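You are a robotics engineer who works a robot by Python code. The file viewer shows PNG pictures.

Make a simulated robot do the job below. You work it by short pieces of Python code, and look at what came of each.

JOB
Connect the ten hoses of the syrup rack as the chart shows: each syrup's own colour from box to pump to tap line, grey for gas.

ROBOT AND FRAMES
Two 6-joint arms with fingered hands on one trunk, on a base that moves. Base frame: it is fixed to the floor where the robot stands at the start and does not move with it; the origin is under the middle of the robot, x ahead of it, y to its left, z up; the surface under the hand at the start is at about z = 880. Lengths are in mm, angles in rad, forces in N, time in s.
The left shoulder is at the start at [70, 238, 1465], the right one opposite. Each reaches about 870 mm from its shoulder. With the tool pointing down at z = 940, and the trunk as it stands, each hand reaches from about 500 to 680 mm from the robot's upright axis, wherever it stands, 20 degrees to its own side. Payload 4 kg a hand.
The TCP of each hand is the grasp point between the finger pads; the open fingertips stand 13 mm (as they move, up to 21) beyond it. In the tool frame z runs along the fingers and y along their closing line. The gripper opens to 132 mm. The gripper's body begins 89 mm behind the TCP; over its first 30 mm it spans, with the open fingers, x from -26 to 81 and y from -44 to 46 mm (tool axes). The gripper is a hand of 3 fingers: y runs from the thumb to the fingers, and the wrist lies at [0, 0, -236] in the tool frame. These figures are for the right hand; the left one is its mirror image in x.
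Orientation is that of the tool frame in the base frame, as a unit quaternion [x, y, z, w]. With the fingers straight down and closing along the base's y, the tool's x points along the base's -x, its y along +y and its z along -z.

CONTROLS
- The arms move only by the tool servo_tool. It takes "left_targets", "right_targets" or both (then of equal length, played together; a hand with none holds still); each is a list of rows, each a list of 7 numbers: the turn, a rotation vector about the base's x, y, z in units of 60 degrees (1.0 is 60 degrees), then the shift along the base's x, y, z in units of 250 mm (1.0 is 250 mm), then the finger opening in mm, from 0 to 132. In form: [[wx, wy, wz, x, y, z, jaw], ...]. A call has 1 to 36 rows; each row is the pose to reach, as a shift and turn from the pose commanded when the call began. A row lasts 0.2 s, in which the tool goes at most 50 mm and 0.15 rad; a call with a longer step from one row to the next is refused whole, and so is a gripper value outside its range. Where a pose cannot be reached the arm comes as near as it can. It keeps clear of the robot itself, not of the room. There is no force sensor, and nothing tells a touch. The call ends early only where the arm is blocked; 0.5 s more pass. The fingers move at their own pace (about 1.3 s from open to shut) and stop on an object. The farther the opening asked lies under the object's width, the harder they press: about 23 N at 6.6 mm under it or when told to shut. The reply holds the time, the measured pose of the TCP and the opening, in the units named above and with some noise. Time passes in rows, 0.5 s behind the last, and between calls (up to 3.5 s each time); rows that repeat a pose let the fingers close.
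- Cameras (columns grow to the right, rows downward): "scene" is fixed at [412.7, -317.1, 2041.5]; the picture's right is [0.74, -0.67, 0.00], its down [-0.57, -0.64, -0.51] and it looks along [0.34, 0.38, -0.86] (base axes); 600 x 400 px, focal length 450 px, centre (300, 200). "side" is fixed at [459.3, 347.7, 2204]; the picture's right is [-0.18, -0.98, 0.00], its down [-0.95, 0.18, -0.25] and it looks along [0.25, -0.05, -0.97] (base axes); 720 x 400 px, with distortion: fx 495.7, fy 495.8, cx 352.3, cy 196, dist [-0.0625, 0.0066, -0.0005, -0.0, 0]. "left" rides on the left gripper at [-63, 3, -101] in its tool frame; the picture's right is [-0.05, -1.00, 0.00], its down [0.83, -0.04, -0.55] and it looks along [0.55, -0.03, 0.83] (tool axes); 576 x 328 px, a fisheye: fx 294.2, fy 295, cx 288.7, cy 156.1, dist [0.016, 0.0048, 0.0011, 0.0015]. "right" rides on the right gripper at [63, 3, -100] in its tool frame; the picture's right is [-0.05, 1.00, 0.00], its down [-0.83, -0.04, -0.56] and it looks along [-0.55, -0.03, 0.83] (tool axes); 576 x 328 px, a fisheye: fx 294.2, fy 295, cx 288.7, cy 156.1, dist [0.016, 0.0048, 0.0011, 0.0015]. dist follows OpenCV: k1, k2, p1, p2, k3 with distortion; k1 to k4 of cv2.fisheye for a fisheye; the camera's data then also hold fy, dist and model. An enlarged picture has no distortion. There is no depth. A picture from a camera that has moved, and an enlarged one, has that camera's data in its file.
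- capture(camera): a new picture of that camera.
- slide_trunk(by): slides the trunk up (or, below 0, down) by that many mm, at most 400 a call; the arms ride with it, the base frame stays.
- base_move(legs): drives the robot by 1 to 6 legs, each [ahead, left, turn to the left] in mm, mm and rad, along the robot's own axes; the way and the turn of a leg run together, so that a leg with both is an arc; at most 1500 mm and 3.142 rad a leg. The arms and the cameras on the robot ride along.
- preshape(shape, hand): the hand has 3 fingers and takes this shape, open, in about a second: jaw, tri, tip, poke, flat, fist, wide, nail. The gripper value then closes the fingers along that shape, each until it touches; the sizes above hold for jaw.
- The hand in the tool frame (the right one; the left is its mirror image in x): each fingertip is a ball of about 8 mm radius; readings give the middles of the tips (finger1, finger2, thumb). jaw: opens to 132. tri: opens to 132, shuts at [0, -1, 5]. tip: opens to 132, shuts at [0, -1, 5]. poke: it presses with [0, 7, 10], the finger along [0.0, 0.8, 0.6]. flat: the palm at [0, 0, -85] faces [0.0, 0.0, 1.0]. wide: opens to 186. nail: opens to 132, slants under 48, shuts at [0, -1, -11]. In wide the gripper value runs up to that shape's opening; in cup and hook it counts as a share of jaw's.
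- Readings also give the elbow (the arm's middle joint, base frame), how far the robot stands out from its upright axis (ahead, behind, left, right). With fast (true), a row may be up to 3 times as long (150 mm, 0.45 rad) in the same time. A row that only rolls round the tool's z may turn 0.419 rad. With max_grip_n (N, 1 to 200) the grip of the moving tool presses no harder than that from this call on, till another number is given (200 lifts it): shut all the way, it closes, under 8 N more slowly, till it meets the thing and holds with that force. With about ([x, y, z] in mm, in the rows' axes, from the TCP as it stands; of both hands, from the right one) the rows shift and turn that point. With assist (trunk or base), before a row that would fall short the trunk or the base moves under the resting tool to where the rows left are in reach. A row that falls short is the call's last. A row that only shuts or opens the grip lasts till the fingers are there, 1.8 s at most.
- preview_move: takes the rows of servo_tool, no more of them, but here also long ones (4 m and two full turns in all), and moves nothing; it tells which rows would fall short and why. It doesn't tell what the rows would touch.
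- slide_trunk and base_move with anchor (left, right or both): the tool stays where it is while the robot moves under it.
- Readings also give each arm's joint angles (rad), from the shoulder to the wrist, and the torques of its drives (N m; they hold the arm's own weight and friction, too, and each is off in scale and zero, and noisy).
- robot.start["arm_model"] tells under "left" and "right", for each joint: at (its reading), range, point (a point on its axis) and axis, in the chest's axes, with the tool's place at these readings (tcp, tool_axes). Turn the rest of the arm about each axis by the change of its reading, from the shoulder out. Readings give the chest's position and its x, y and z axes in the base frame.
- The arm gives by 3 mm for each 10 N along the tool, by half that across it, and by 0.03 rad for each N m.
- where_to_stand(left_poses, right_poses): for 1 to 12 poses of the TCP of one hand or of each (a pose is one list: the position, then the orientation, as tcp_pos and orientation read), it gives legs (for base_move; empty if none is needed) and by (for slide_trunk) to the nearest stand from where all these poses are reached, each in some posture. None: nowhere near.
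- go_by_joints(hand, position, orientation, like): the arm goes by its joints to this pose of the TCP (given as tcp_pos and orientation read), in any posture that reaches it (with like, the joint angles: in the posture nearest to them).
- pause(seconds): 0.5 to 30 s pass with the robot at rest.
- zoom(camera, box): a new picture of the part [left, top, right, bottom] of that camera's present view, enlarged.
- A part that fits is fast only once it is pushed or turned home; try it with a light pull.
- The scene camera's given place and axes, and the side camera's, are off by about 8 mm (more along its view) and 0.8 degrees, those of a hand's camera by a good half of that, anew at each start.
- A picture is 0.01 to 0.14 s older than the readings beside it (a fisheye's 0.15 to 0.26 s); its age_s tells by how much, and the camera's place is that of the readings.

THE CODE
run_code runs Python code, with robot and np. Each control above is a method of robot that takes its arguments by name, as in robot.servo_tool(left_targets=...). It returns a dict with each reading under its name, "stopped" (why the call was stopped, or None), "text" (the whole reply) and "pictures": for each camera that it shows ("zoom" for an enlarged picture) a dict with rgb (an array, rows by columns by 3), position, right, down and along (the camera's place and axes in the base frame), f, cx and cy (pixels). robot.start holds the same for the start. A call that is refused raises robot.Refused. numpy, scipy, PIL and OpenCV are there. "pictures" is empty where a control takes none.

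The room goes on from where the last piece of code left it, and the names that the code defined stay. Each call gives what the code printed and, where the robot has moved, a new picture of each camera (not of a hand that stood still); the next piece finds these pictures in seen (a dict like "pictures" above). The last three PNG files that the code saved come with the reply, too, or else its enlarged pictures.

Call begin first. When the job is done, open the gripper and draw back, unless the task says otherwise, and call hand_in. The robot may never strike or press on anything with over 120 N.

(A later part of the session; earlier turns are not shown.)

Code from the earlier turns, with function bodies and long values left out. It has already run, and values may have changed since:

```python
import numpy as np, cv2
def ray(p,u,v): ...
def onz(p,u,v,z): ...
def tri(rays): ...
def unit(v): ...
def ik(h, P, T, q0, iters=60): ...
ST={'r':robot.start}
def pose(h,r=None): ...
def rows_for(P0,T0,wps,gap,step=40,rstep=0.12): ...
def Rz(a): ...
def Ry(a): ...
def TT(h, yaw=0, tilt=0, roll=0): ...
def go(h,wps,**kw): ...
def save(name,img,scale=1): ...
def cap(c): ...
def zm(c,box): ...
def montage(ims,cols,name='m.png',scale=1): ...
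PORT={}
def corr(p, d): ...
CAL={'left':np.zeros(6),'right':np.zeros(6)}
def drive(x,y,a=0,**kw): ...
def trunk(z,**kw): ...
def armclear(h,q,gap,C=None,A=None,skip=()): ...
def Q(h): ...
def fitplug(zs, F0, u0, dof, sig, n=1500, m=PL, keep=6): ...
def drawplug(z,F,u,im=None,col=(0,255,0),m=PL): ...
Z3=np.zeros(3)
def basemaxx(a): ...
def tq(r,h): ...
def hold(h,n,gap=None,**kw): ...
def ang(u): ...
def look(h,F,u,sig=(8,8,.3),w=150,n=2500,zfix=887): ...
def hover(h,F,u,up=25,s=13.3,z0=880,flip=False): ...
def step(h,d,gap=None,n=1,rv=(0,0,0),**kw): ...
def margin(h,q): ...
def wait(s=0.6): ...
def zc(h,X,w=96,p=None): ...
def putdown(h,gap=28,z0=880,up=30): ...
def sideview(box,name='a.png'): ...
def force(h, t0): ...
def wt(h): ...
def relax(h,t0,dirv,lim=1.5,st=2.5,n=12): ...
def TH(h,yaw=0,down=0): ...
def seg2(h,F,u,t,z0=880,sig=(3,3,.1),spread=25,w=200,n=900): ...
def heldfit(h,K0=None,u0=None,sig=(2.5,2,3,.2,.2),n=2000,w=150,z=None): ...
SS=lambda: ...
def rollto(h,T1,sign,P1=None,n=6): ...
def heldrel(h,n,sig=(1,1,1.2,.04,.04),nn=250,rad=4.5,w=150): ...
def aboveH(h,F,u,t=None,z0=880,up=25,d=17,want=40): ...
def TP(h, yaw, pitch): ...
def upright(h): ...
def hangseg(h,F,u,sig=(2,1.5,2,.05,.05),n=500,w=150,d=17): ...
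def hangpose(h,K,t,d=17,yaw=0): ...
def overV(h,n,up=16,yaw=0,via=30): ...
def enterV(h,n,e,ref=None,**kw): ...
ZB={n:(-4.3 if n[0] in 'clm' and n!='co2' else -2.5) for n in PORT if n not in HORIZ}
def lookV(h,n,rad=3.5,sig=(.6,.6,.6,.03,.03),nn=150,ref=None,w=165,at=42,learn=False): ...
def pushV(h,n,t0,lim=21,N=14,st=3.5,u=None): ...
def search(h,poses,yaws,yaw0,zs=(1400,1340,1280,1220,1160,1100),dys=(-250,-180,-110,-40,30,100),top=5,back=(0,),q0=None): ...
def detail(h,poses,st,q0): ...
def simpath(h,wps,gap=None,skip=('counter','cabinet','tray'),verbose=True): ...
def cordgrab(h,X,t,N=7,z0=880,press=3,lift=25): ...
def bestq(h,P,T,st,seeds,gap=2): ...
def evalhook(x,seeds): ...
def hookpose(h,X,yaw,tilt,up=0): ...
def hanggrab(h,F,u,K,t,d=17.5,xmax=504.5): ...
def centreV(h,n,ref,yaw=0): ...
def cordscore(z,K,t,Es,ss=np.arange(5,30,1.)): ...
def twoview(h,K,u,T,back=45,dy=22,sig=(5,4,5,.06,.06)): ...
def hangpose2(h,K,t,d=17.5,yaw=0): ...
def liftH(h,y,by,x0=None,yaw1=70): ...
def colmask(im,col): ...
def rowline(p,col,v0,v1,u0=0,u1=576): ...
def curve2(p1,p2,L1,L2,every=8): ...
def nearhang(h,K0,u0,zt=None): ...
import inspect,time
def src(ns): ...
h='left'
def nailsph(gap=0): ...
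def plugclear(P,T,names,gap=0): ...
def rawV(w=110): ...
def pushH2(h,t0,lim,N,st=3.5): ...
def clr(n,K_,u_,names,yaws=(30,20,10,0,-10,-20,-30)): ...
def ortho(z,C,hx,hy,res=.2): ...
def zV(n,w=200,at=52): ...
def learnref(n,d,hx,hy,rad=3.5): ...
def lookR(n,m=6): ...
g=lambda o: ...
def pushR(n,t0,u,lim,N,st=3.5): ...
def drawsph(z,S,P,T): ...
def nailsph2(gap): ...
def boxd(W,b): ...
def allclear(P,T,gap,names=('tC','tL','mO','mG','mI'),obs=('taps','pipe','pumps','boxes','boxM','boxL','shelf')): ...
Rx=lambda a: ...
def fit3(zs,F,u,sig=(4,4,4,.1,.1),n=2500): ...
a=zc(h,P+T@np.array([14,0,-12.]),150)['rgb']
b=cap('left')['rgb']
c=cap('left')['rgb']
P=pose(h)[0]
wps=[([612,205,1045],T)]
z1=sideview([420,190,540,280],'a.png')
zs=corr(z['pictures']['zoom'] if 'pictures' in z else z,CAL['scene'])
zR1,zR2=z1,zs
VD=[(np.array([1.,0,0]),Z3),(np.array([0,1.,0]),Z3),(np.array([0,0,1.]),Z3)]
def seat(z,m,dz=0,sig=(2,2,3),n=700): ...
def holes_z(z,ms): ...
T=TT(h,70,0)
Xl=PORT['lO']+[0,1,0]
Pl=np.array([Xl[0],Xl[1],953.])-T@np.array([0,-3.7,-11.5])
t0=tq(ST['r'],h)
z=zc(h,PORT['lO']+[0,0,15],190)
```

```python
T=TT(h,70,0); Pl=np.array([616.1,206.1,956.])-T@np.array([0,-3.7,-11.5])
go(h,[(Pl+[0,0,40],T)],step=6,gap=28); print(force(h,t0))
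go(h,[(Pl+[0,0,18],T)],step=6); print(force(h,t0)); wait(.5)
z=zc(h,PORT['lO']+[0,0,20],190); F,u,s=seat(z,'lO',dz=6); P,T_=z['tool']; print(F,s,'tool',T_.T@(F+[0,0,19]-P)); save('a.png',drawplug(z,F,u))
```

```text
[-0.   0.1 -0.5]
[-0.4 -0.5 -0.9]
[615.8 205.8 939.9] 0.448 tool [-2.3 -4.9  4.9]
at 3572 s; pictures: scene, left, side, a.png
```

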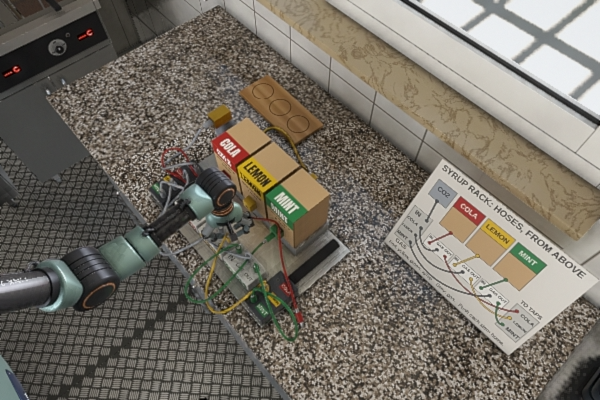

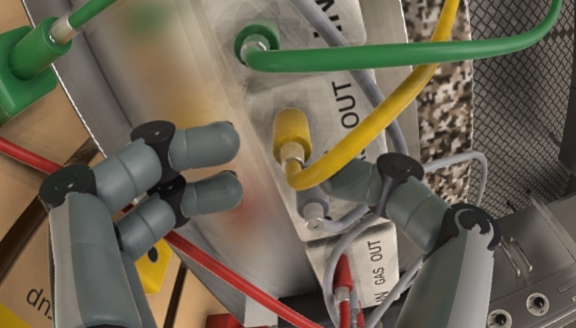

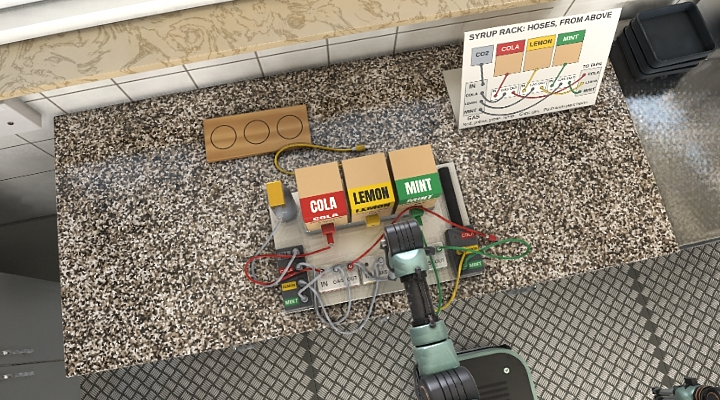

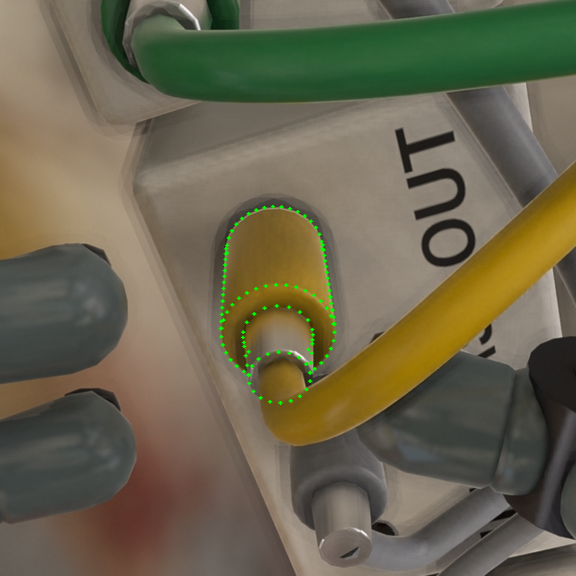

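```python
P,T=pose(h); step(h,T@np.array([-2.2,-6.5,0]),n=3); step(h,[0,0,-16.5],n=4); print(force(h,t0)); wait(.5)
def toolfit(m,dz):
    z=zc(h,PORT[m]+[0,0,15],200); F,u,s=seat(z,m,dz=dz,sig=(1.5,1.5,2),n=400); P,T_=z['tool']; print(F,s,'tool',T_.T@(F+[0,0,19]-P)); return drawplug(z,F,u)
a=toolfit('lO',8)
r=hold(h,7,gap=0,max_grip_n=22); print(r[h+'_fingertips'],force(h,t0)); b=toolfit('lO',8); montage([a,b],2,'a.png')
```

```text
[-0.1  0.2 -0.2]
[614.1 205.7 938.6] 0.439 tool [ -0.1   0.5 -12.1]
[[-12.2, 10.9, -11.4], [12.2, 9.1, -9.8], [-0.2, -14.0, -11.3]] [ 3.4 -0.3 -1. ]
[615.8 205.8 939.5] 0.255 tool [ -0.2   0.6 -12.6]
at 3577 s; pictures: scene, left, side, a.png
```

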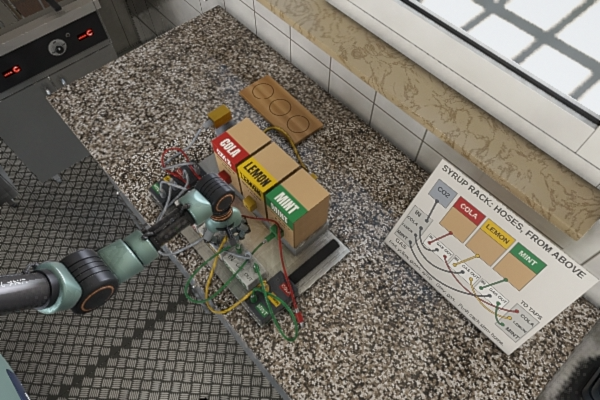

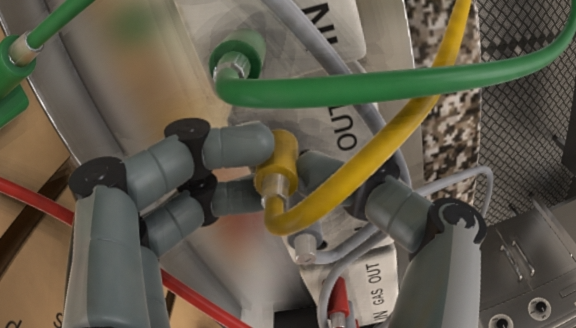

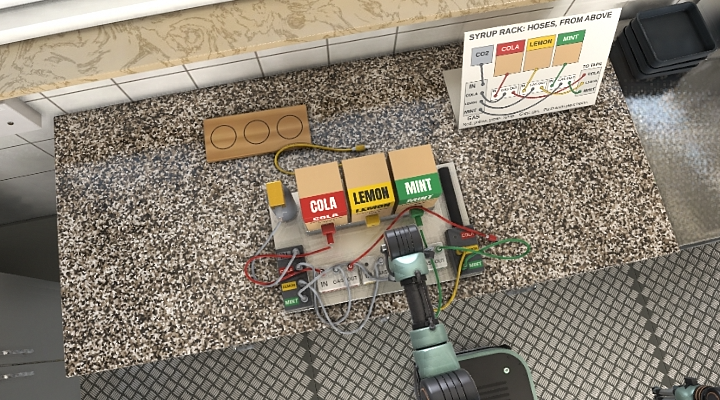

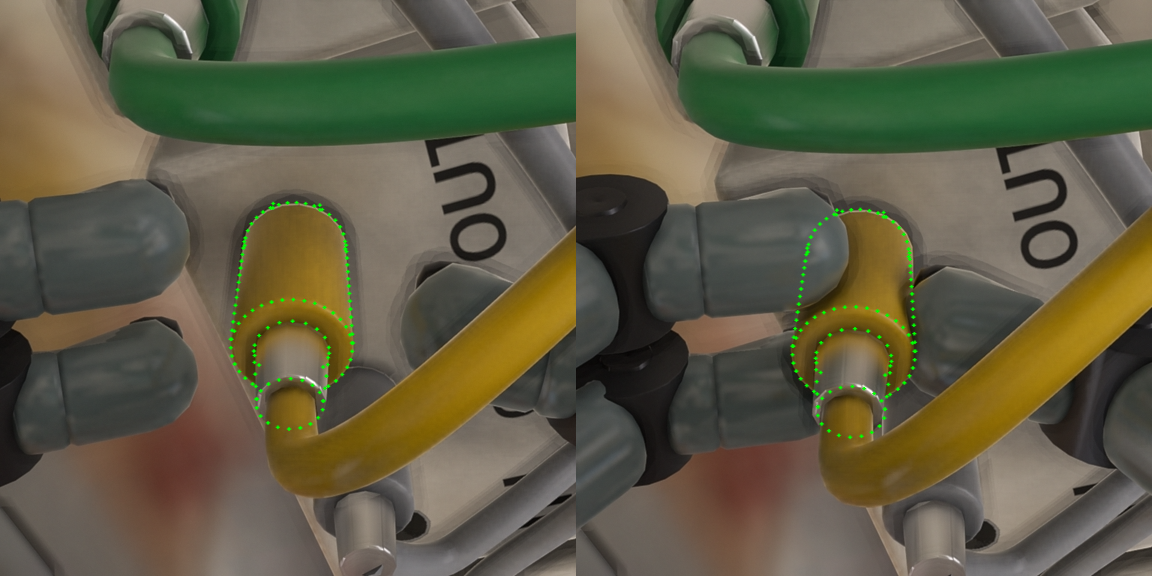

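```python
ims=[]
for i in range(8):
    step(h,[0.2,0,-2],n=2); f=force(h,t0); print(f,pose(h)[0]); ims.append(zc(h,PORT['lO']+[0,0,12],150)['rgb'][::2,::2])
    if f[2]>19: break
montage(ims,4,'a.png',1.3)
relax(h,t0,[0,0,1],lim=6); hold(h,5,gap=28); wait(.5); b=toolfit('lO',5); save('b.png',b)
```

```text
[ 2.5 -0.7  0.4] [614.5 204.1 945.4]
[ 0.3 -1.   6.4] [614.8 204.1 945.2]
[-0.1 -0.9  9.8] [613.9 205.3 943.9]
[-0.5 -0.7  9.8] [613.9 205.3 943.4]
[-0.9 -0.9 11.1] [614.7 204.5 941.9]
[-0.1  0.2 12.4] [614.7 204.4 941.6]
[-0.6  0.1 15. ] [614.4 204.7 941.5]
[-1.2  0.2 18.8] [614.6 204.7 941. ]
relaxed [0.8 0.7 1.3]
[614.6 205.6 933.9] 0.335 tool [  1.2  -0.4 -12.4]
at 3586 s; pictures: scene, left, side, a.png, b.png
```

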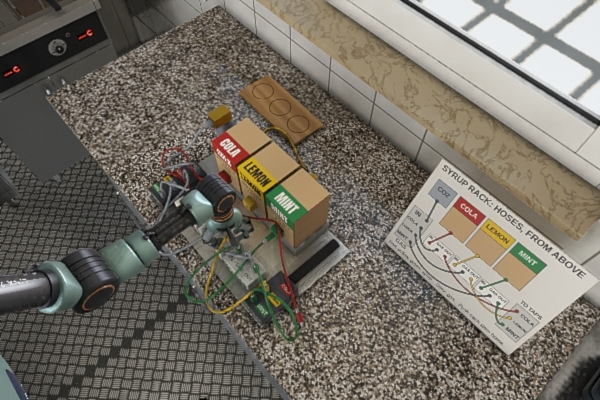

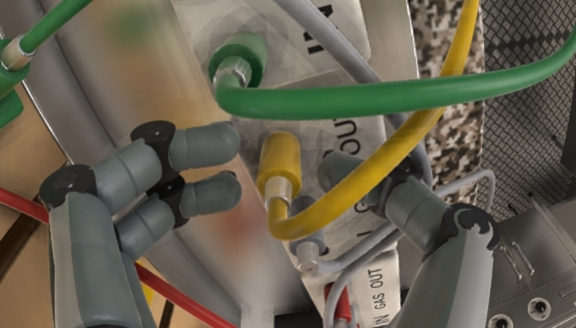

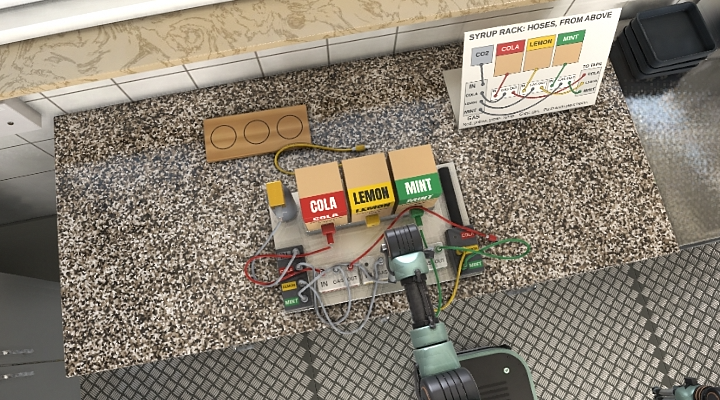

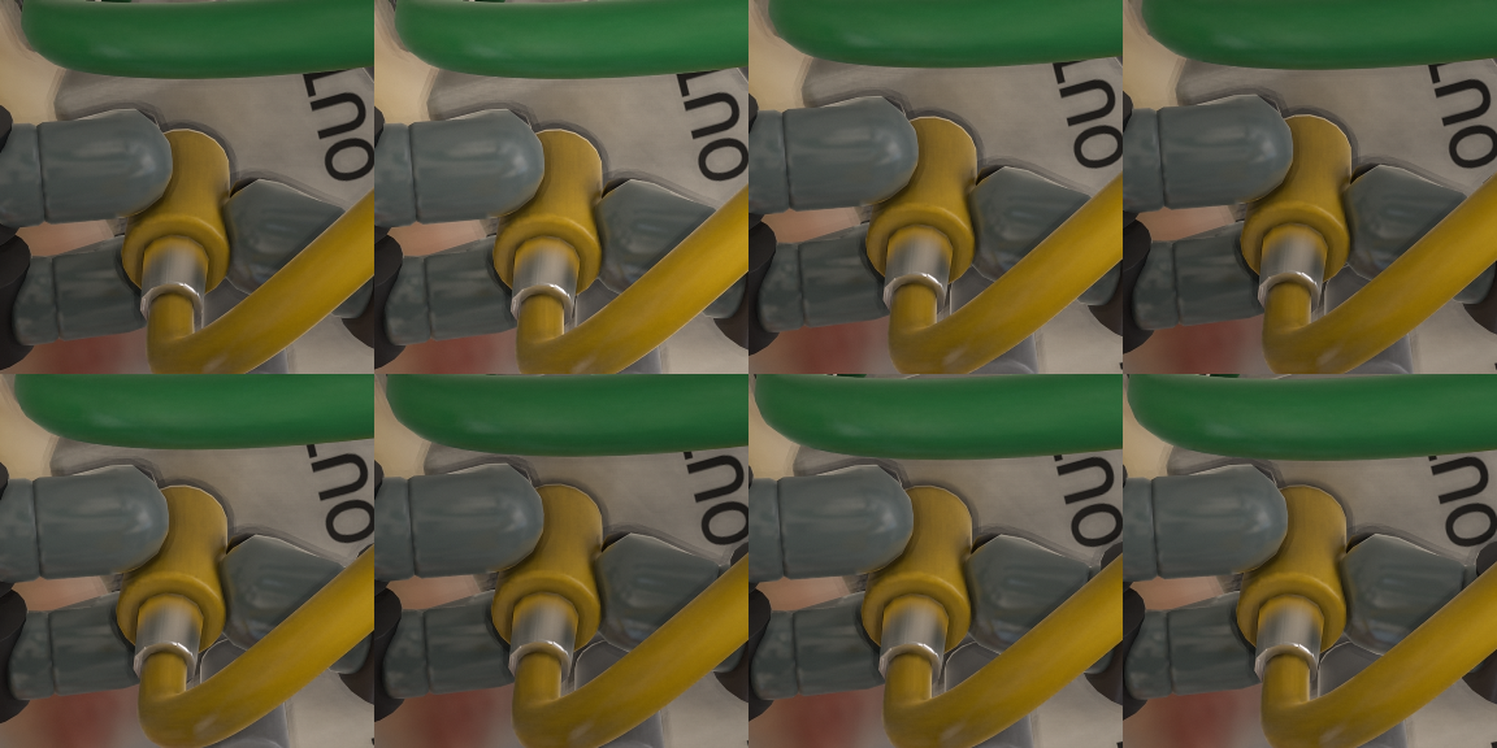

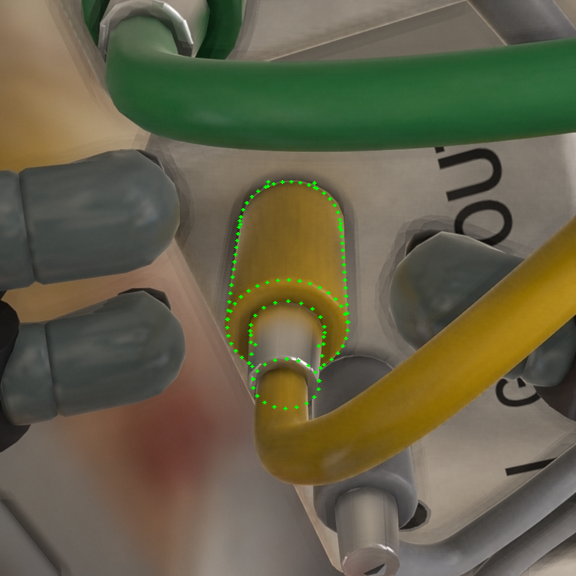

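```python
def careful(d,k,lim=3.0,tref=None):
    ims=[]; tref=tq(ST['r'],h) if tref is None else tref
    for i in range(k):
        step(h,np.array(d,float)/k,n=2); f=force(h,tref); print('  ',f,pose(h)[0]); ims.append(cap('left')['rgb'])
        if np.linalg.norm(f)>lim: print('STOP'); return ims,False
    return ims,True
step(h,[0,2,6],n=2)
ims,ok_=careful([0,2,60],5,lim=4); montage(ims,2,'a.png')
if ok_: wait(.5); z=zc(h,PORT['lO']+[0,0,15],190); save('b.png',holes_z(z,['lO','lG','mI']))
```

```text
[ 0.5  0.4 -1.2] [614.1 207.1 958. ]
   [-0.   0.4 -0.9] [614.6 207.4 971.1]
   [-0.  -0.2 -2. ] [613.4 206.2 981.6]
   [-0.5  0.3 -1.4] [614.2 207.4 995.2]
   [ 0.5  0.4 -1.1] [ 615.4  209.4 1006.9]
lO [0.8 0.4 6.4] 0.274
lG [1.1 1.  4.1] 0.329
mI [0.2 1.4 3.8] 0.356
at 3592 s; pictures: scene, left, side, a.png, b.png
```

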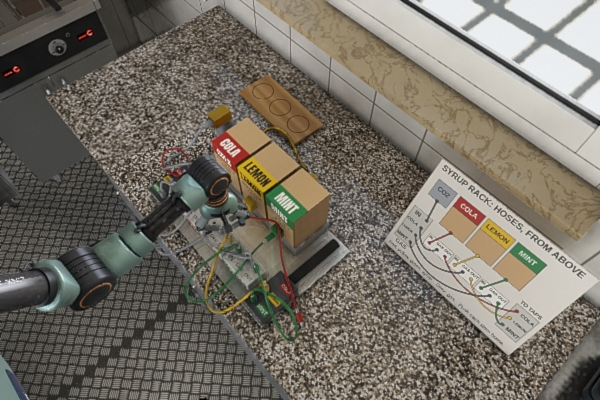

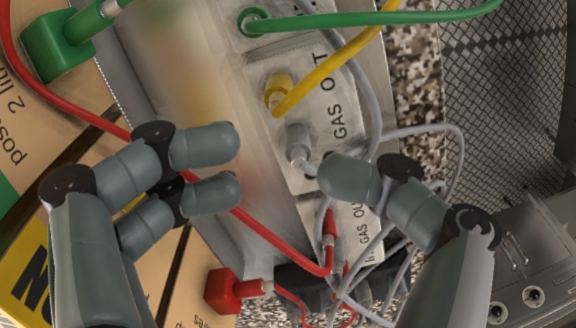

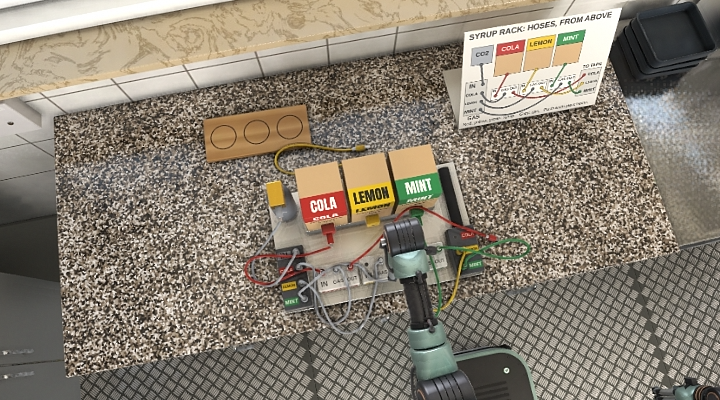

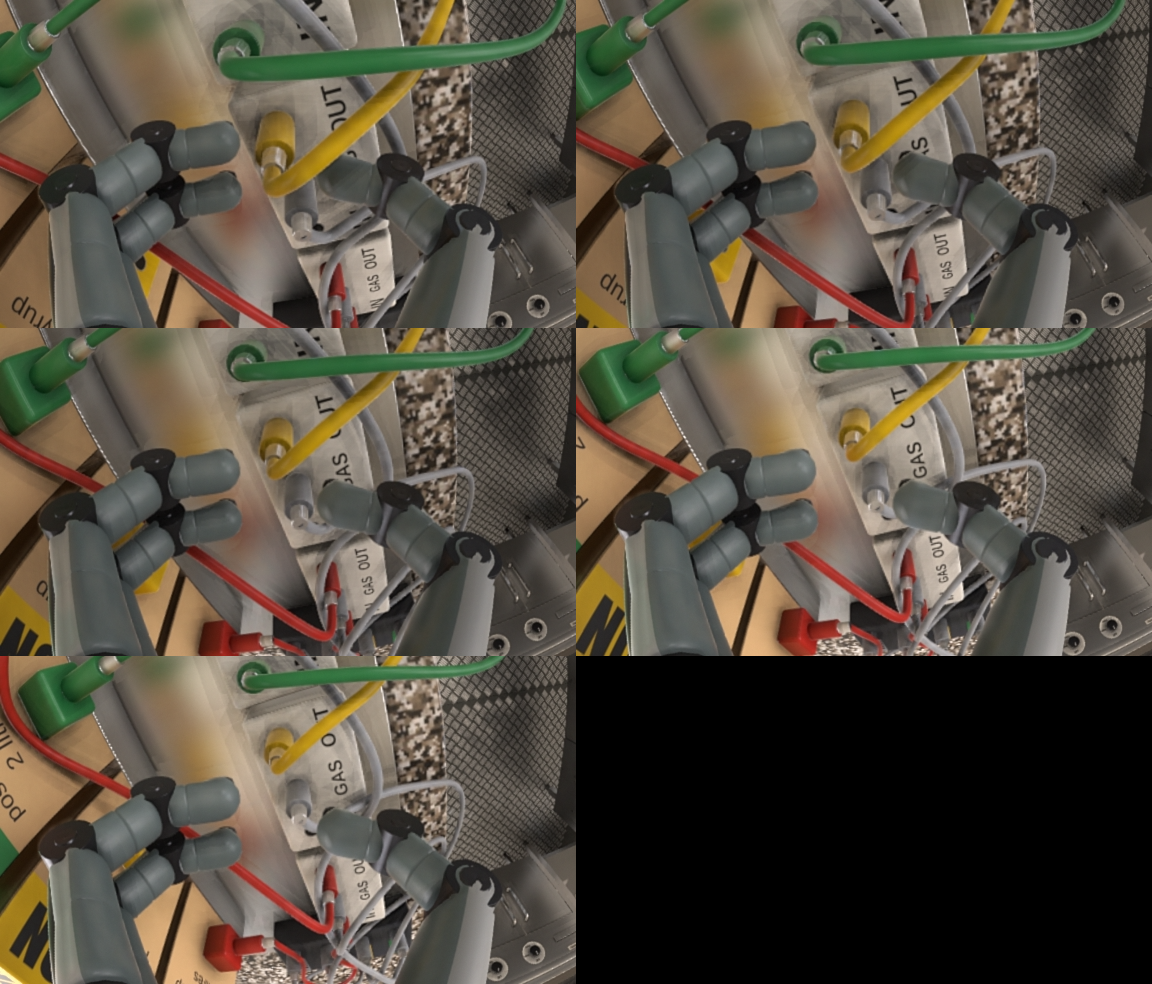

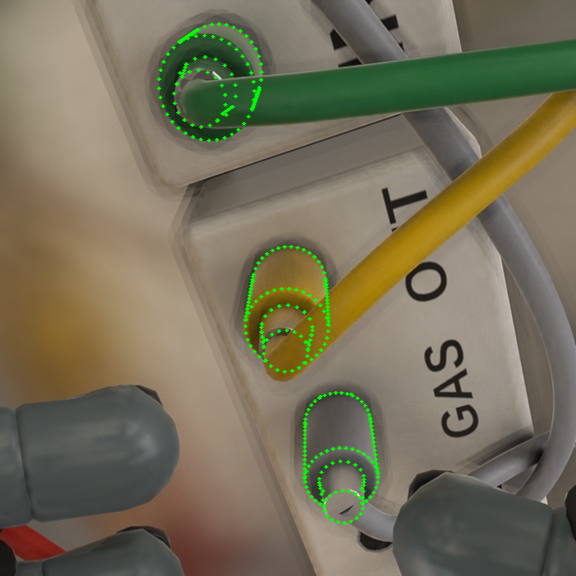

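```python
go(h,[([600,205,1050],TT(h,70,0))],step=10)
pp=[((446,221),(526,523)),((430,215),(518,501)),((395,205),(505,462)),((383,202),(500,445))]
W=[tri([ray(zR1,*a_),ray(zR2,b_[0]/1.5,b_[1]/1.5)]) for a_,b_ in pp]
for w in W: print(w)
print(unit(W[0][0]-W[3][0]),np.linalg.norm(W[0][0]-W[3][0]))
def match(p1,L1,p2,L2,k=40):
    L2=np.array(L2,float); s=np.linspace(0,len(L2)-1,k*len(L2)); D=np.c_[np.interp(s,range(len(L2)),L2[:,0]),np.interp(s,range(len(L2)),L2[:,1])]
    out=[]
    for a in L1:
        r1=ray(p1,*a); R=[tri([r1,ray(p2,*b)]) for b in D]; R=[r for r in R if 880<r[0][2]<1150]
        b=min(R,key=lambda r:r[1][0]); out.append(b[0]); print(a,b[0],b[1][0])
    return np.array(out)
print('red'); RC=match(zR1,[(340,187),(290,168),(230,145),(170,110),(110,82),(60,76),(15,100)],zR2,np.array([(500,445),(485,385),(460,315),(440,255),(428,170),(424,100),(405,70),(330,60),(270,50)])/1.5)
print('green A'); GA=match(zR1,[(205,252),(260,256),(330,268),(400,287),(460,298),(520,299),(565,283)],zR2,np.array([(322,255),(338,290),(355,345),(375,410),(398,480),(430,545),(460,575),(480,581)])/1.5)
print('green B'); GB=match(zR1,[(570,245),(530,223),(480,220),(430,237),(380,258),(330,280),(300,305)],zR2,np.array([(490,575),(500,540),(492,485),(465,440),(430,410),(390,385),(350,362),(325,360)])/1.5)
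```

```text
(array([615.8, -90.5, 901.6]), [0.95, 0.95])
(array([619.8, -79.3, 909. ]), [0.45, 0.45])
(array([628.5, -58.1, 914.5]), [0.05, 0.05])
(array([631.4, -49.8, 920.1]), [0.38, 0.38])
[-0.3 -0.9 -0.4] 47.4114551384434
red
(340, 187) [643.9 -24.6 926.5] 0.06
(290, 168) [655.3  11.9 961.7] 0.06
(230, 145) [670.3  50.6 991.4] 0.02
(170, 110) [ 692.2   85.1 1015.3] 0.01
(110, 82) [ 714.1  115.  1016.5] 0.0
(60, 76) [ 722.5  141.1 1008.8] 1.91
(15, 100) [738.9 151.8 897.1] 0.03
green A
(205, 252) [ 610.9   81.7 1001.8] 0.53
(260, 256) [ 602.    54.9 1014.3] 0.01
(330, 268) [ 587.7   19.8 1019.9] 0.01
(400, 287) [ 571.9  -21.3 1001.3] 0.01
(460, 298) [560.5 -56.  991.7] 0.01
(520, 299) [ 552.7  -84.9 1003.5] 0.02
(565, 283) [ 556.9 -112.9 1001.4] 0.01
green B
(570, 245) [ 575.5 -115.1 1018.1] 0.03
(530, 223) [ 583.   -66.2 1098.6] 0.0
(480, 220) [ 597.9  -68.  1022.7] 0.01
(430, 237) [ 592.9  -35.2 1031.7] 0.01
(380, 258) [ 587.9   -8.8 1020. ] 0.02
(330, 280) [ 582.6   17.8 1006.5] 0.01
(300, 305) [573.9  33.9 992.5] 0.54
at 3593 s; pictures: scene, left, side
```

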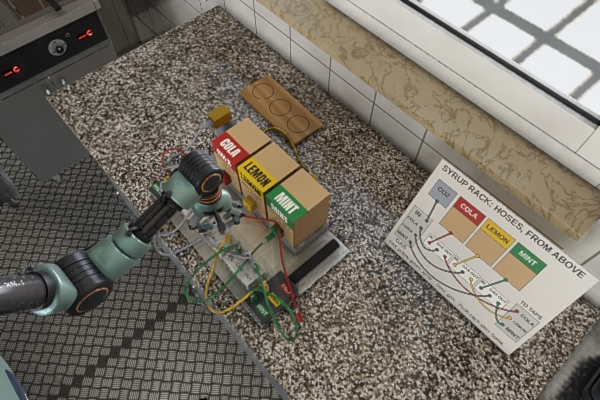

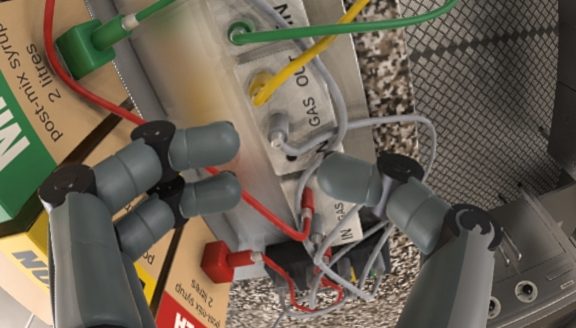

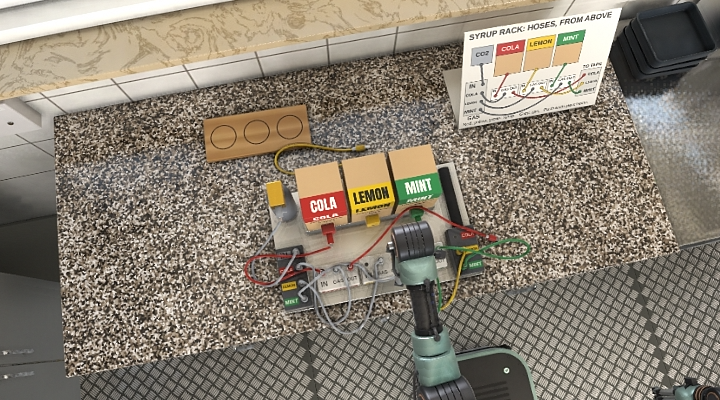

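```python
drive(-60,-86,0); print(pose(h)[0])
z2=sideview([255,120,385,200],'b.png')
print([ (a,basemaxx(a)) for a in (0,-30,-45,-60,-75,-90)])
```

```text
base [-62.2, -80.2, -0.006] None
[ 478.2  201.9 1050. ]
[(0, np.float64(223.0)), (-30, np.float64(168.0961894323342)), (-45, np.float64(160.86796564403573)), (-60, np.float64(168.0961894323342)), (-75, np.float64(189.28826929126166)), (-90, np.float64(223.0))]
at 3595 s; pictures: scene, right, left, side, b.png
```

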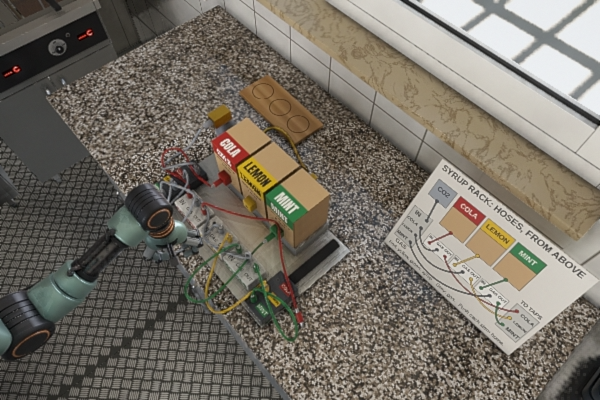

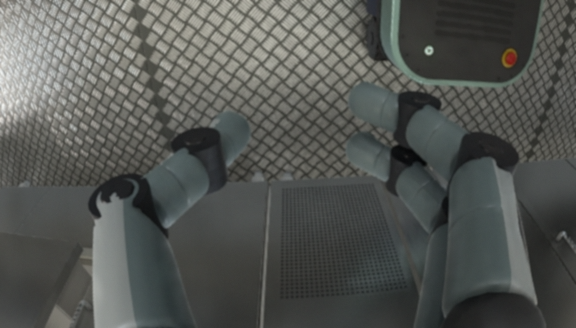

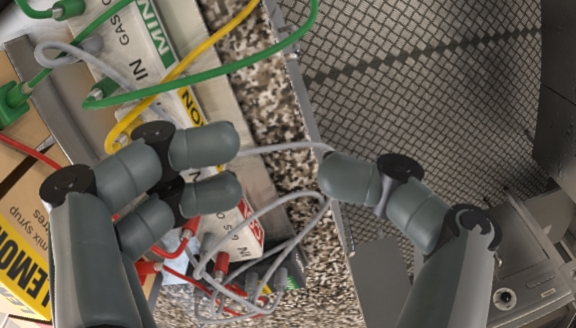

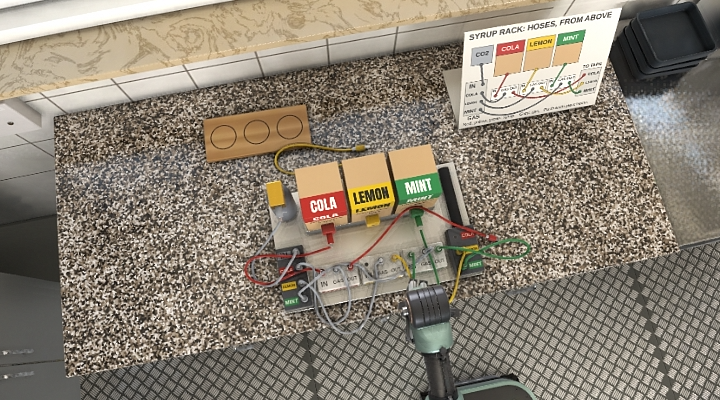

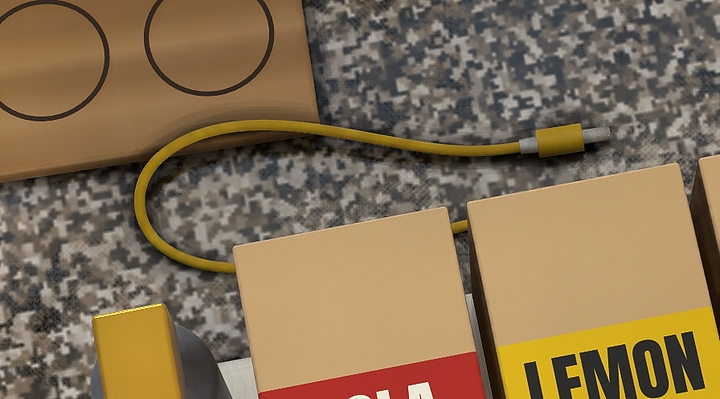

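```python
W=[onz(z2,u,v,887) for u,v in [(610,134),(583,138),(521,146),(140,200)]]; print(W)
F0=W[1]; u0=unit(W[0]-W[2]); print(ang(u0))
Pg,Tg=hover(h,F0,u0,0,12.8); print(Pg)
seeds=[np.array([a,b,0,c,0,-1.7,q7]) for a in (0,.6) for b in (0.1,.6,1.1) for c in (1.2,) for q7 in (-2.6,-1.6)]
for a in (-90,-75,-60):
  for by in (250,350,450,550):
    for tz in (1400,1490):
        st=[basemaxx(a)-8,by,a,tz]; o=[]
        for dz in (0,120,220):
            b=bestq(h,Pg+[0,0,dz],Tg,st,seeds,26); o.append(None if b is None else (round(b[1],2),b[2][0],b[2][1]))
        b=bestq(h,Pg,Tg,st,seeds,26)
        print(np.round(st).tolist(),o,None if b is None else b[3])
```

```text
[array([946.4, 199.2, 887. ]), array([946.9, 214.8, 887. ]), array([948.6, 250.6, 887. ]), array([956.5, 469.2, 887. ])]
-92.47114534513015
[947.4 227.6 877. ]
[215.0, 250.0, -90.0, 1400.0] [None, None, None] None
[215.0, 250.0, -90.0, 1490.0] [(np.float64(0.1), 25.7, 'shelf'), None, None] [-0.6  1.   0.   0.6  1.9 -0.8 -2.9]
[215.0, 350.0, -90.0, 1400.0] [None, None, None] None
[215.0, 350.0, -90.0, 1490.0] [(np.float64(0.19), 25.7, 'shelf'), None, None] [-0.3  1.   0.   0.6  1.6 -0.9 -2.7]
[215.0, 450.0, -90.0, 1400.0] [(np.float64(0.25), 25.7, 'shelf'), None, None] [-0.5  1.2  0.   0.9  1.6 -1.  -2.3]
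[215.0, 450.0, -90.0, 1490.0] [None, (np.float64(0.06), 30.7, 'boxes'), None] None
[215.0, 550.0, -90.0, 1400.0] [(np.float64(0.15), 25.7, 'shelf'), (np.float64(0.11), 30.7, 'boxes'), None] [ 0.3  1.   0.   0.6  1.  -1.2 -2.4]
[215.0, 550.0, -90.0, 1490.0] [None, (np.float64(0.33), 30.7, 'boxes'), (np.float64(0.05), 49.7, 'boxes')] None
[181.0, 250.0, -75.0, 1400.0] [(np.float64(0.25), 25.7, 'shelf'), None, None] [-0.5  1.2  0.   0.9  1.6 -1.  -2.6]
[181.0, 250.0, -75.0, 1490.0] [None, (np.float64(0.06), 30.8, 'boxes'), None] None
[181.0, 350.0, -75.0, 1400.0] [(np.float64(0.42), 25.7, 'shelf'), None, None] [ 0.   1.   0.   0.8  1.1 -1.2 -2.5]
[181.0, 350.0, -75.0, 1490.0] [None, (np.float64(0.35), 30.7, 'boxes'), None] None
[181.0, 450.0, -75.0, 1400.0] [(np.float64(0.02), 24.7, 'boxes'), (np.float64(0.43), 30.7, 'boxes'), (np.float64(0.27), 49.7, 'boxes')] [ 0.6  0.8  0.   0.4  0.7 -1.3 -2.6]
[181.0, 450.0, -75.0, 1490.0] [None, (np.float64(0.26), 30.7, 'boxes'), (np.float64(0.41), 49.7, 'boxes')] None
[181.0, 550.0, -75.0, 1400.0] [None, (np.float64(0.03), 30.7, 'boxes'), (np.float64(0.22), 49.7, 'boxes')] None
[181.0, 550.0, -75.0, 1490.0] [None, None, (np.float64(0.09), 49.7, 'boxes')] None
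[160.0, 250.0, -60.0, 1400.0] [(np.float64(0.19), 19.4, 'boxes'), (np.float64(0.41), 30.7, 'boxes'), (np.float64(0.25), 49.7, 'boxes')] [ 0.5  0.8  0.   0.6  0.7 -1.3 -2.8]
[160.0, 250.0, -60.0, 1490.0] [None, (np.float64(0.27), 30.7, 'boxes'), (np.float64(0.4), 49.7, 'boxes')] None
[160.0, 350.0, -60.0, 1400.0] [None, (np.float64(0.36), 30.7, 'boxes'), (np.float64(0.13), 49.7, 'boxes')] None
[160.0, 350.0, -60.0, 1490.0] [None, (np.float64(0.02), 30.7, 'boxes'), (np.float64(0.34), 49.7, 'boxes')] None
[160.0, 450.0, -60.0, 1400.0] [None, None, (np.float64(0.24), 49.7, 'boxes')] None
[160.0, 450.0, -60.0, 1490.0] [None, None, (np.float64(-0.15), 49.7, 'boxes')] None
[160.0, 550.0, -60.0, 1400.0] [None, None, None] None
[160.0, 550.0, -60.0, 1490.0] [None, None, None] None
at 3595 s; pictures: none, as the robot has not moved
```

```python
print(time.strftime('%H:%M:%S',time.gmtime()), pose(h)[0], ST['r']['robot x, y, heading'] if 'robot x, y, heading' in ST['r'] else None)
def TR(yaw,pitch,az): return Rz(az)@Ry(-pitch)@Rz(-az)@TT(h,yaw,0)
def simchain(st,q0,P0,T0,wps,gap=26):
    C=np.array([st[0],st[1],st[3]],float); A=Rz(st[2]); q=np.array(q0,float); m=9; cl=(1e9,); jump=0
    q,e,er=ik(h,A.T@(np.array(P0,float)-C),A.T@T0,q,60)
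    if e>1: print('no IK at start'); return
    for P,T,g in rows_for(np.array(P0,float),T0,[(np.array(p,float),t) for p,t in wps],gap,20,.08):
        q2,e,er=ik(h,A.T@(P-C),A.T@T,q,30)
        if e>1 or er>.01: print('no IK at',P); return None
        jump=max(jump,np.abs(q2-q).max()); q=q2; m=min(m,margin(h,q)); cl=min(cl,armclear(h,q,g,C,A,skip=('counter','cabinet','tray')),key=lambda t:t[0])
    print('margin',round(m,2),'jump',round(jump,2),'clear',cl,'end',np.round(q,2).tolist()); return q
S=[181,350,-75,1490]; Tg=TT(h,ang(u0),0)
qb=bestq(h,[948,228,1000],Tg,S,seeds,26)[3]; print(qb)
up1=[([950,228,1100],TR(-85,12,-15)),([955,228,1220],TR(-60,40,-15)),([950,228,1350],TR(-30,65,-15))]
q1=simchain(S,qb,[948,228,1000],Tg,up1)
for top in ([950,228,1500],[950,228,1600],[950,228,1680]):
    print(top); simchain(S,q1,up1[-1][0],up1[-1][1],[(top,TR(-15,88,-15))])
print('in'); q2=simchain(S,q1,up1[-1][0],up1[-1][1],[([800,100,1400],TR(-25,70,-25)),([720,-50,1420],TR(-45,75,-45))])
```

```text
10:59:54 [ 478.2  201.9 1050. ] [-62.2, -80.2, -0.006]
[-0.1  1.1  0.   1.   1.2 -1.2 -2.5]
no IK at [ 949.  228. 1050.]
[950, 228, 1500]
Traceback (most recent call last):
  File "code457", line 17, in <module>
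    print(top); simchain(S,q1,up1[-1][0],up1[-1][1],[(top,TR(-15,88,-15))])
                ~~~~~~~~^^^^^^^^^^^^^^^^^^^^^^^^^^^^^^^^^^^^^^^^^^^^^^^^^^^
  File "code457", line 5, in simchain
    q,e,er=ik(h,A.T@(np.array(P0,float)-C),A.T@T0,q,60)
           ~~^^^^^^^^^^^^^^^^^^^^^^^^^^^^^^^^^^^^^^^^^^
IndexError: too many indices for array: array is 0-dimensional, but 1 were indexed
at 3595 s; pictures: none, as the robot has not moved
```

```python
for S in ([181,400,-75,1490],[181,430,-75,1490],[170,370,-68,1490],[160,290,-60,1490]):
    print(S,[ (tz,(lambda b:None if b is None else (round(b[1],2),b[2][:2]))(bestq(h,Pg,Tg,S[:3]+[tz],seeds,26))) for tz in (1400,1370,1340)])
    b=bestq(h,[948,228,1000],Tg,S,seeds,26)
    if b is None: continue
    az=np.degrees(np.arctan2(228-(S[1]+238*np.cos(np.radians(S[2]))),948-(S[0]-238*np.sin(np.radians(S[2]))))); print(' az',round(az))
    up1=[([948,228,1100],TR(-88,8,az)),([985,205,1220],TR(-65,35,az)),([1000,200,1350],TR(-40,62,az))]
    q1=simchain(S,b[3],[948,228,1000],Tg,up1)
    if q1 is None: continue
    for top in ([1000,200,1520],[1000,200,1680]):
        simchain(S,q1,up1[-1][0],up1[-1][1],[(top,TR(az,88,az))])
```

```text
[181, 400, -75, 1490] [(1400, (np.float64(0.29), (23.4, 'boxes'))), (1370, (np.float64(0.43), (21.5, 'boxes'))), (1340, (np.float64(0.4), (16.6, 'boxes')))]
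 az -24
no IK at [ 948.  228. 1100.]
[181, 430, -75, 1490] [(1400, (np.float64(0.16), (23.3, 'boxes'))), (1370, (np.float64(0.34), (20.1, 'boxes'))), (1340, (np.float64(0.46), (12.0, 'boxes')))]
 az -26
no IK at [ 957.2  222.2 1130. ]
[170, 370, -68, 1490] [(1400, (np.float64(0.13), (21.8, 'boxes'))), (1370, (np.float64(0.32), (17.3, 'boxes'))), (1340, (np.float64(0.44), (8.7, 'boxes')))]
 az -23
no IK at [ 966.5  216.5 1160. ]
[160, 290, -60, 1490] [(1400, (np.float64(0.06), (21.1, 'boxes'))), (1370, (np.float64(0.27), (15.1, 'boxes'))), (1340, (np.float64(0.33), (7.0, 'boxes')))]
 az -17
no IK at [ 975.8  210.8 1190. ]
at 3595 s; pictures: none, as the robot has not moved
```

```python
import io,contextlib
print([np.round(j['range'],2).tolist() for j in robot.start['arm_model']['left']['joints']] if 'joints' in robot.start['arm_model']['left'] else robot.start['arm_model']['left'].keys())
res=[]
for S in ([181,420,-75,1490],[215,560,-90,1490],[170,360,-68,1490]):
    b=bestq(h,[948,228,1000],Tg,S,seeds,26); print(S,[ (tz,(lambda b:None if b is None else (round(float(b[1]),2),b[2][0]))(bestq(h,Pg,Tg,S[:3]+[tz],seeds,26))) for tz in (1400,1370)])
    for az in (-10,15,40):
        for yy in (228,120):
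            ys=[228+(yy-228)*f for f in (.3,.7,1,1)]
            up1=[([955,ys[0],1100],TR(-85,8,az)),([985,ys[1],1220],TR(-55,35,az)),([1000,ys[2],1350],TR(az-20,62,az)),([1000,ys[3],1520],TR(az,85,az)),([990,ys[3],1680],TR(az,90,az))]
            s=io.StringIO()
            with contextlib.redirect_stdout(s): simchain(S,b[3],[948,228,1000],Tg,up1)
            print('  ',az,yy,s.getvalue().strip())
```

```text
dict_keys(['at', 'range', 'point', 'axis', 'slides', 'tcp', 'tool_axes'])
[181, 420, -75, 1490] [(1400, (0.21, 23.2)), (1370, (0.37, 20.4))]
   -10 228 no IK at [ 961.7  228.  1126.7]
   -10 120 no IK at [ 988.8  144.3 1252.5]
   15 228 no IK at [ 971.7  228.  1166.7]
   15 120 margin 0.25 jump 0.1 clear (31.9, 'boxes', [12.0, 50.0, -38.0]) end [1.19, 0.61, 0.0, 1.39, -0.97, -1.47, -1.05]
   40 228 no IK at [ 998.3  228.  1335.6]
   40 120 margin 0.13 jump 0.11 clear (32.0, 'boxes', [12.0, 50.0, -38.0]) end [1.54, 0.45, 0.0, 0.67, -1.55, -1.57, -0.65]
[215, 560, -90, 1490] [(1400, (0.07, 25.7)), (1370, (0.28, 25.7))]
   -10 228 no IK at [ 955.  228. 1100.]
   -10 120 no IK at [ 968.3  176.4 1153.3]
   15 228 no IK at [ 961.7  228.  1126.7]
   15 120 margin 0.23 jump 0.11 clear (31.9, 'boxes', [12.0, 50.0, -38.0]) end [1.28, 0.71, 0.0, 1.14, -1.12, -1.46, -0.91]
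   40 228 no IK at [ 994.2  228.  1299.4]
   40 120 no IK at [1000.  120. 1350.]
[170, 360, -68, 1490] [(1400, (0.17, 21.3)), (1370, (0.35, 17.4))]
   -10 228 no IK at [ 968.3  228.  1153.3]
   -10 120 margin 0.07 jump 0.11 clear (31.9, 'boxes', [12.0, 50.0, -38.0]) end [0.98, 0.93, 0.0, 1.75, -0.16, -1.45, -1.08]
   15 228 no IK at [ 987.3  228.  1240. ]
   15 120 margin 0.28 jump 0.1 clear (31.9, 'boxes', [12.0, 50.0, -38.0]) end [1.18, 0.54, 0.0, 1.46, -0.92, -1.46, -1.09]
   40 228 margin 0.04 jump 0.1 clear (32.0, 'boxes', [12.0, 50.0, -38.0]) end [1.21, 0.63, 0.0, 1.33, -1.22, -1.6, -1.0]
   40 120 margin 0.15 jump 0.1 clear (32.0, 'boxes', [12.0, 50.0, -38.0]) end [1.47, 0.39, 0.0, 0.83, -1.5, -1.54, -0.73]
at 3595 s; pictures: none, as the robot has not moved
```

```python
drive(-130,-80,0); P=pose(h)[0]
wps=[([470,220,1150],TR(40,35,0)),([470,260,1350],TR(10,62,10))]
r=simpath(h,wps); assert r and r[0]>.05; go(h,wps,step=30,gap=26)
drive(-20,395,0); drive(40,395,-36); drive(60,395,-72); print(pose(h)[0],basemaxx(-72))
drive(150,395,-72); drive(174,395,-72); print(pose(h)[0],Q(h))
chainY=[([1000,120,1350],TR(-5,62,15)),([985,152,1220],TR(-55,35,15)),([955,196,1100],TR(-85,8,15)),([948,228,1000],Tg)]
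P,T=pose(h); print(simpath(h,[([820,20,1370],TR(-35,62,-25))]+chainY))
```

```text
base [-126.2, -84.8, -0.002] None
simpath margin 0.14 jump 0.05 clear (170.4, 'pumps', [12.0, 22.0, 4.0]) end [0.35, 0.47, 0.0, 2.21, 0.2, -1.48, -1.19]
base [-31.0, 401.0, 0.01] None
base [41.9, 395.9, -0.631] None
base [59.0, 398.2, -1.261] None
[ 567.7  -77.4 1347.3] 183.98897339948485
base [150.2, 389.8, -1.268] None
base [173.2, 395.5, -1.261] None
[ 684.8  -73.9 1346. ] [ 0.3  0.5  0.   2.2  0.2 -1.5 -1.2]
simpath margin 0.22 jump 0.1 clear (31.3, 'boxes', [12.0, 50.0, -38.0]) end [0.31, 0.92, 0.0, 0.8, 0.88, -1.38, -2.52]
(np.float64(0.22228151114913364), 31.3)
at 3612 s; pictures: scene, right, left, side
```

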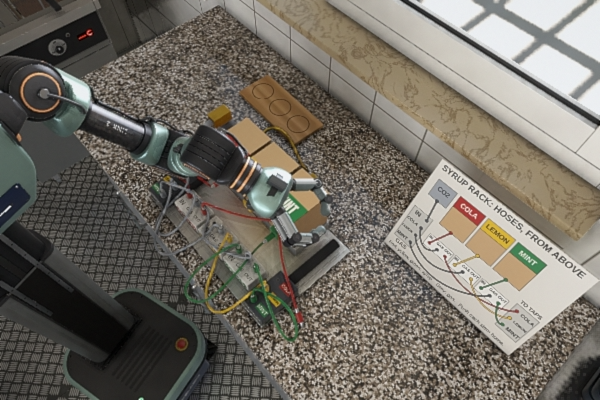

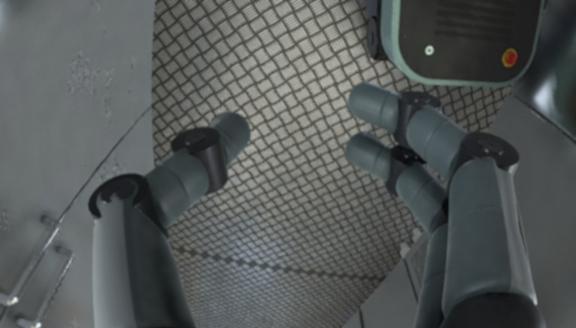

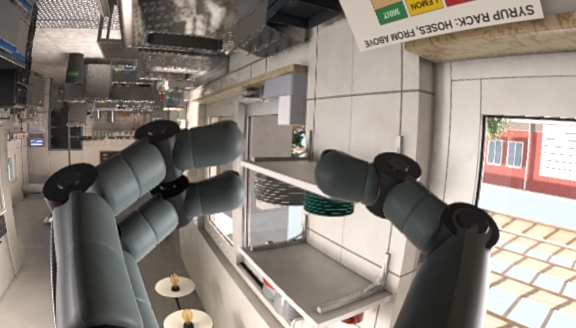

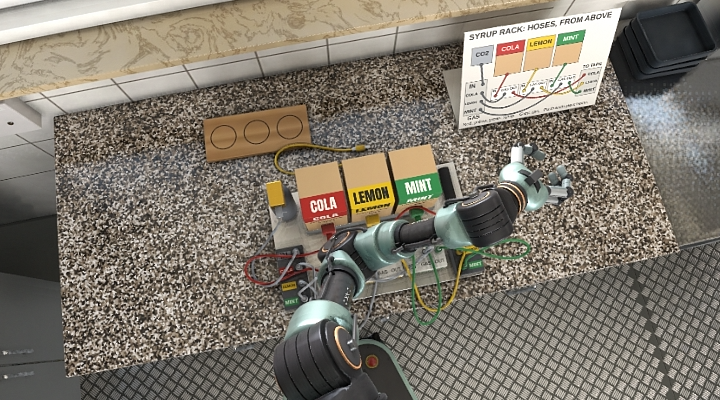

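```python
go(h,[(np.array(p,float),t) for p,t in [([820,20,1370],TR(-35,62,-25))]+chainY[:3]],step=25); a=cap('left')['rgb']
go(h,[(np.array([948,228,1000.]),Tg)],step=15); print(pose(h)[0],Q(h),ST['r']['left_elbow'])
b=bestq(h,Pg,Tg,[173,395.5,-72.2,1385],[Q(h)],26); print(b)
F,u,sc,im=look(h,F0,u0); save('a.png',im)
```

```text
[ 945.5  225.3 1000.9] [ 0.3  0.9  0.   0.8  0.9 -1.4 -2.5] [693.3, 402.9, 1312.8]
(0.205, np.float64(0.25590104858757823), (20.5, 'boxes', 'arm7'), array([ 0.4,  0.9,  0. ,  0.7,  0.8, -1.3, -2.6]))
look [946.1 215.3 889. ] -92.2 0.417
at 3622 s; pictures: scene, left, side, a.png
```

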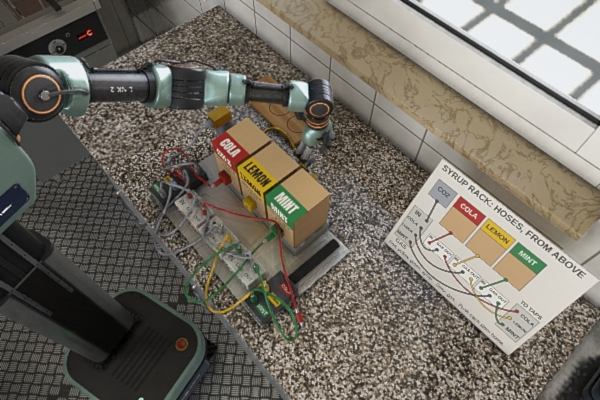

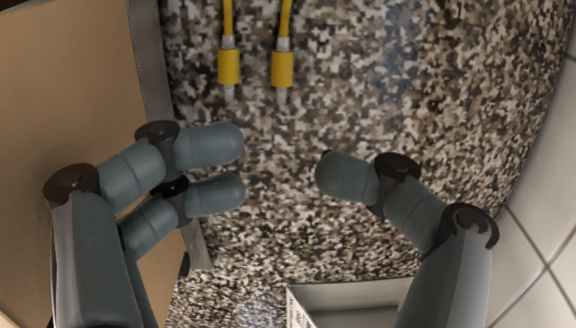

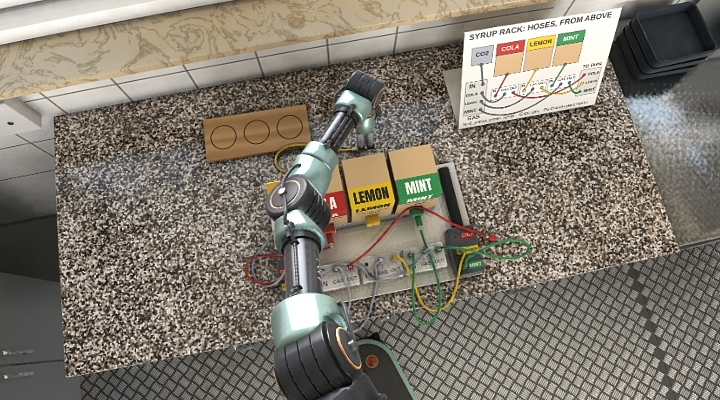

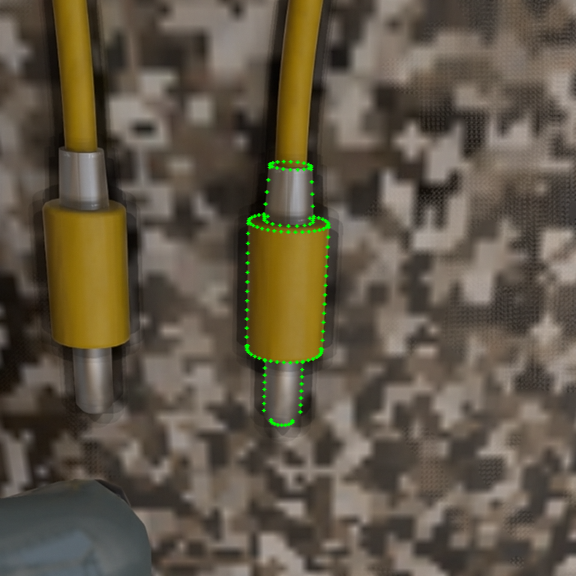

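```python
go(h,[(np.array([948,270,1010.]),Tg)],step=15,gap=14); trunk(1385); print(pose(h)[0])
F,u,K,t,sc,im=seg2(h,F,u,-u,sig=(3,3,.08),n=1000)
X=K+24*t; P,T=hover(h,X,-t,0,0); print(X,simpath(h,[(P+[0,0,8],T),(P+[25,0,0],T)]))
cordgrab(h,X,-t,N=6,lift=10); a=cap('left')['rgb']
step(h,[25,0,0],n=5); b=cap('left')['rgb']
putdown(h,gap=22,up=25); wait(.5); c=cap('left')['rgb']
montage([a,b,c],2,'a.png'); save('b.png',im); print(pose(h)[0])
```

```text
[949.4 270.7 907.8]
seg2: F [946.  215.8 889.6] -92 uz 0.05 0.428 K [946.8 251.8 887.9] cord 84 0.56
simpath margin 0.12 jump 0.19 clear (29.3, 'shelf', [12.0, 48.0, -38.0]) end [0.4, 0.93, 0.0, 0.52, 0.88, -1.28, -2.8]
[949.4 275.6 887.9] (np.float64(0.12006179293170616), 29.3)
down at 877.0 [[-12.2, 7.3, -11.2], [11.7, 7.8, -10.9], [0.4, -11.9, -12.0]]
[973.  274.6 902.7]
at 3636 s; pictures: scene, right, left, side, a.png, b.png
```

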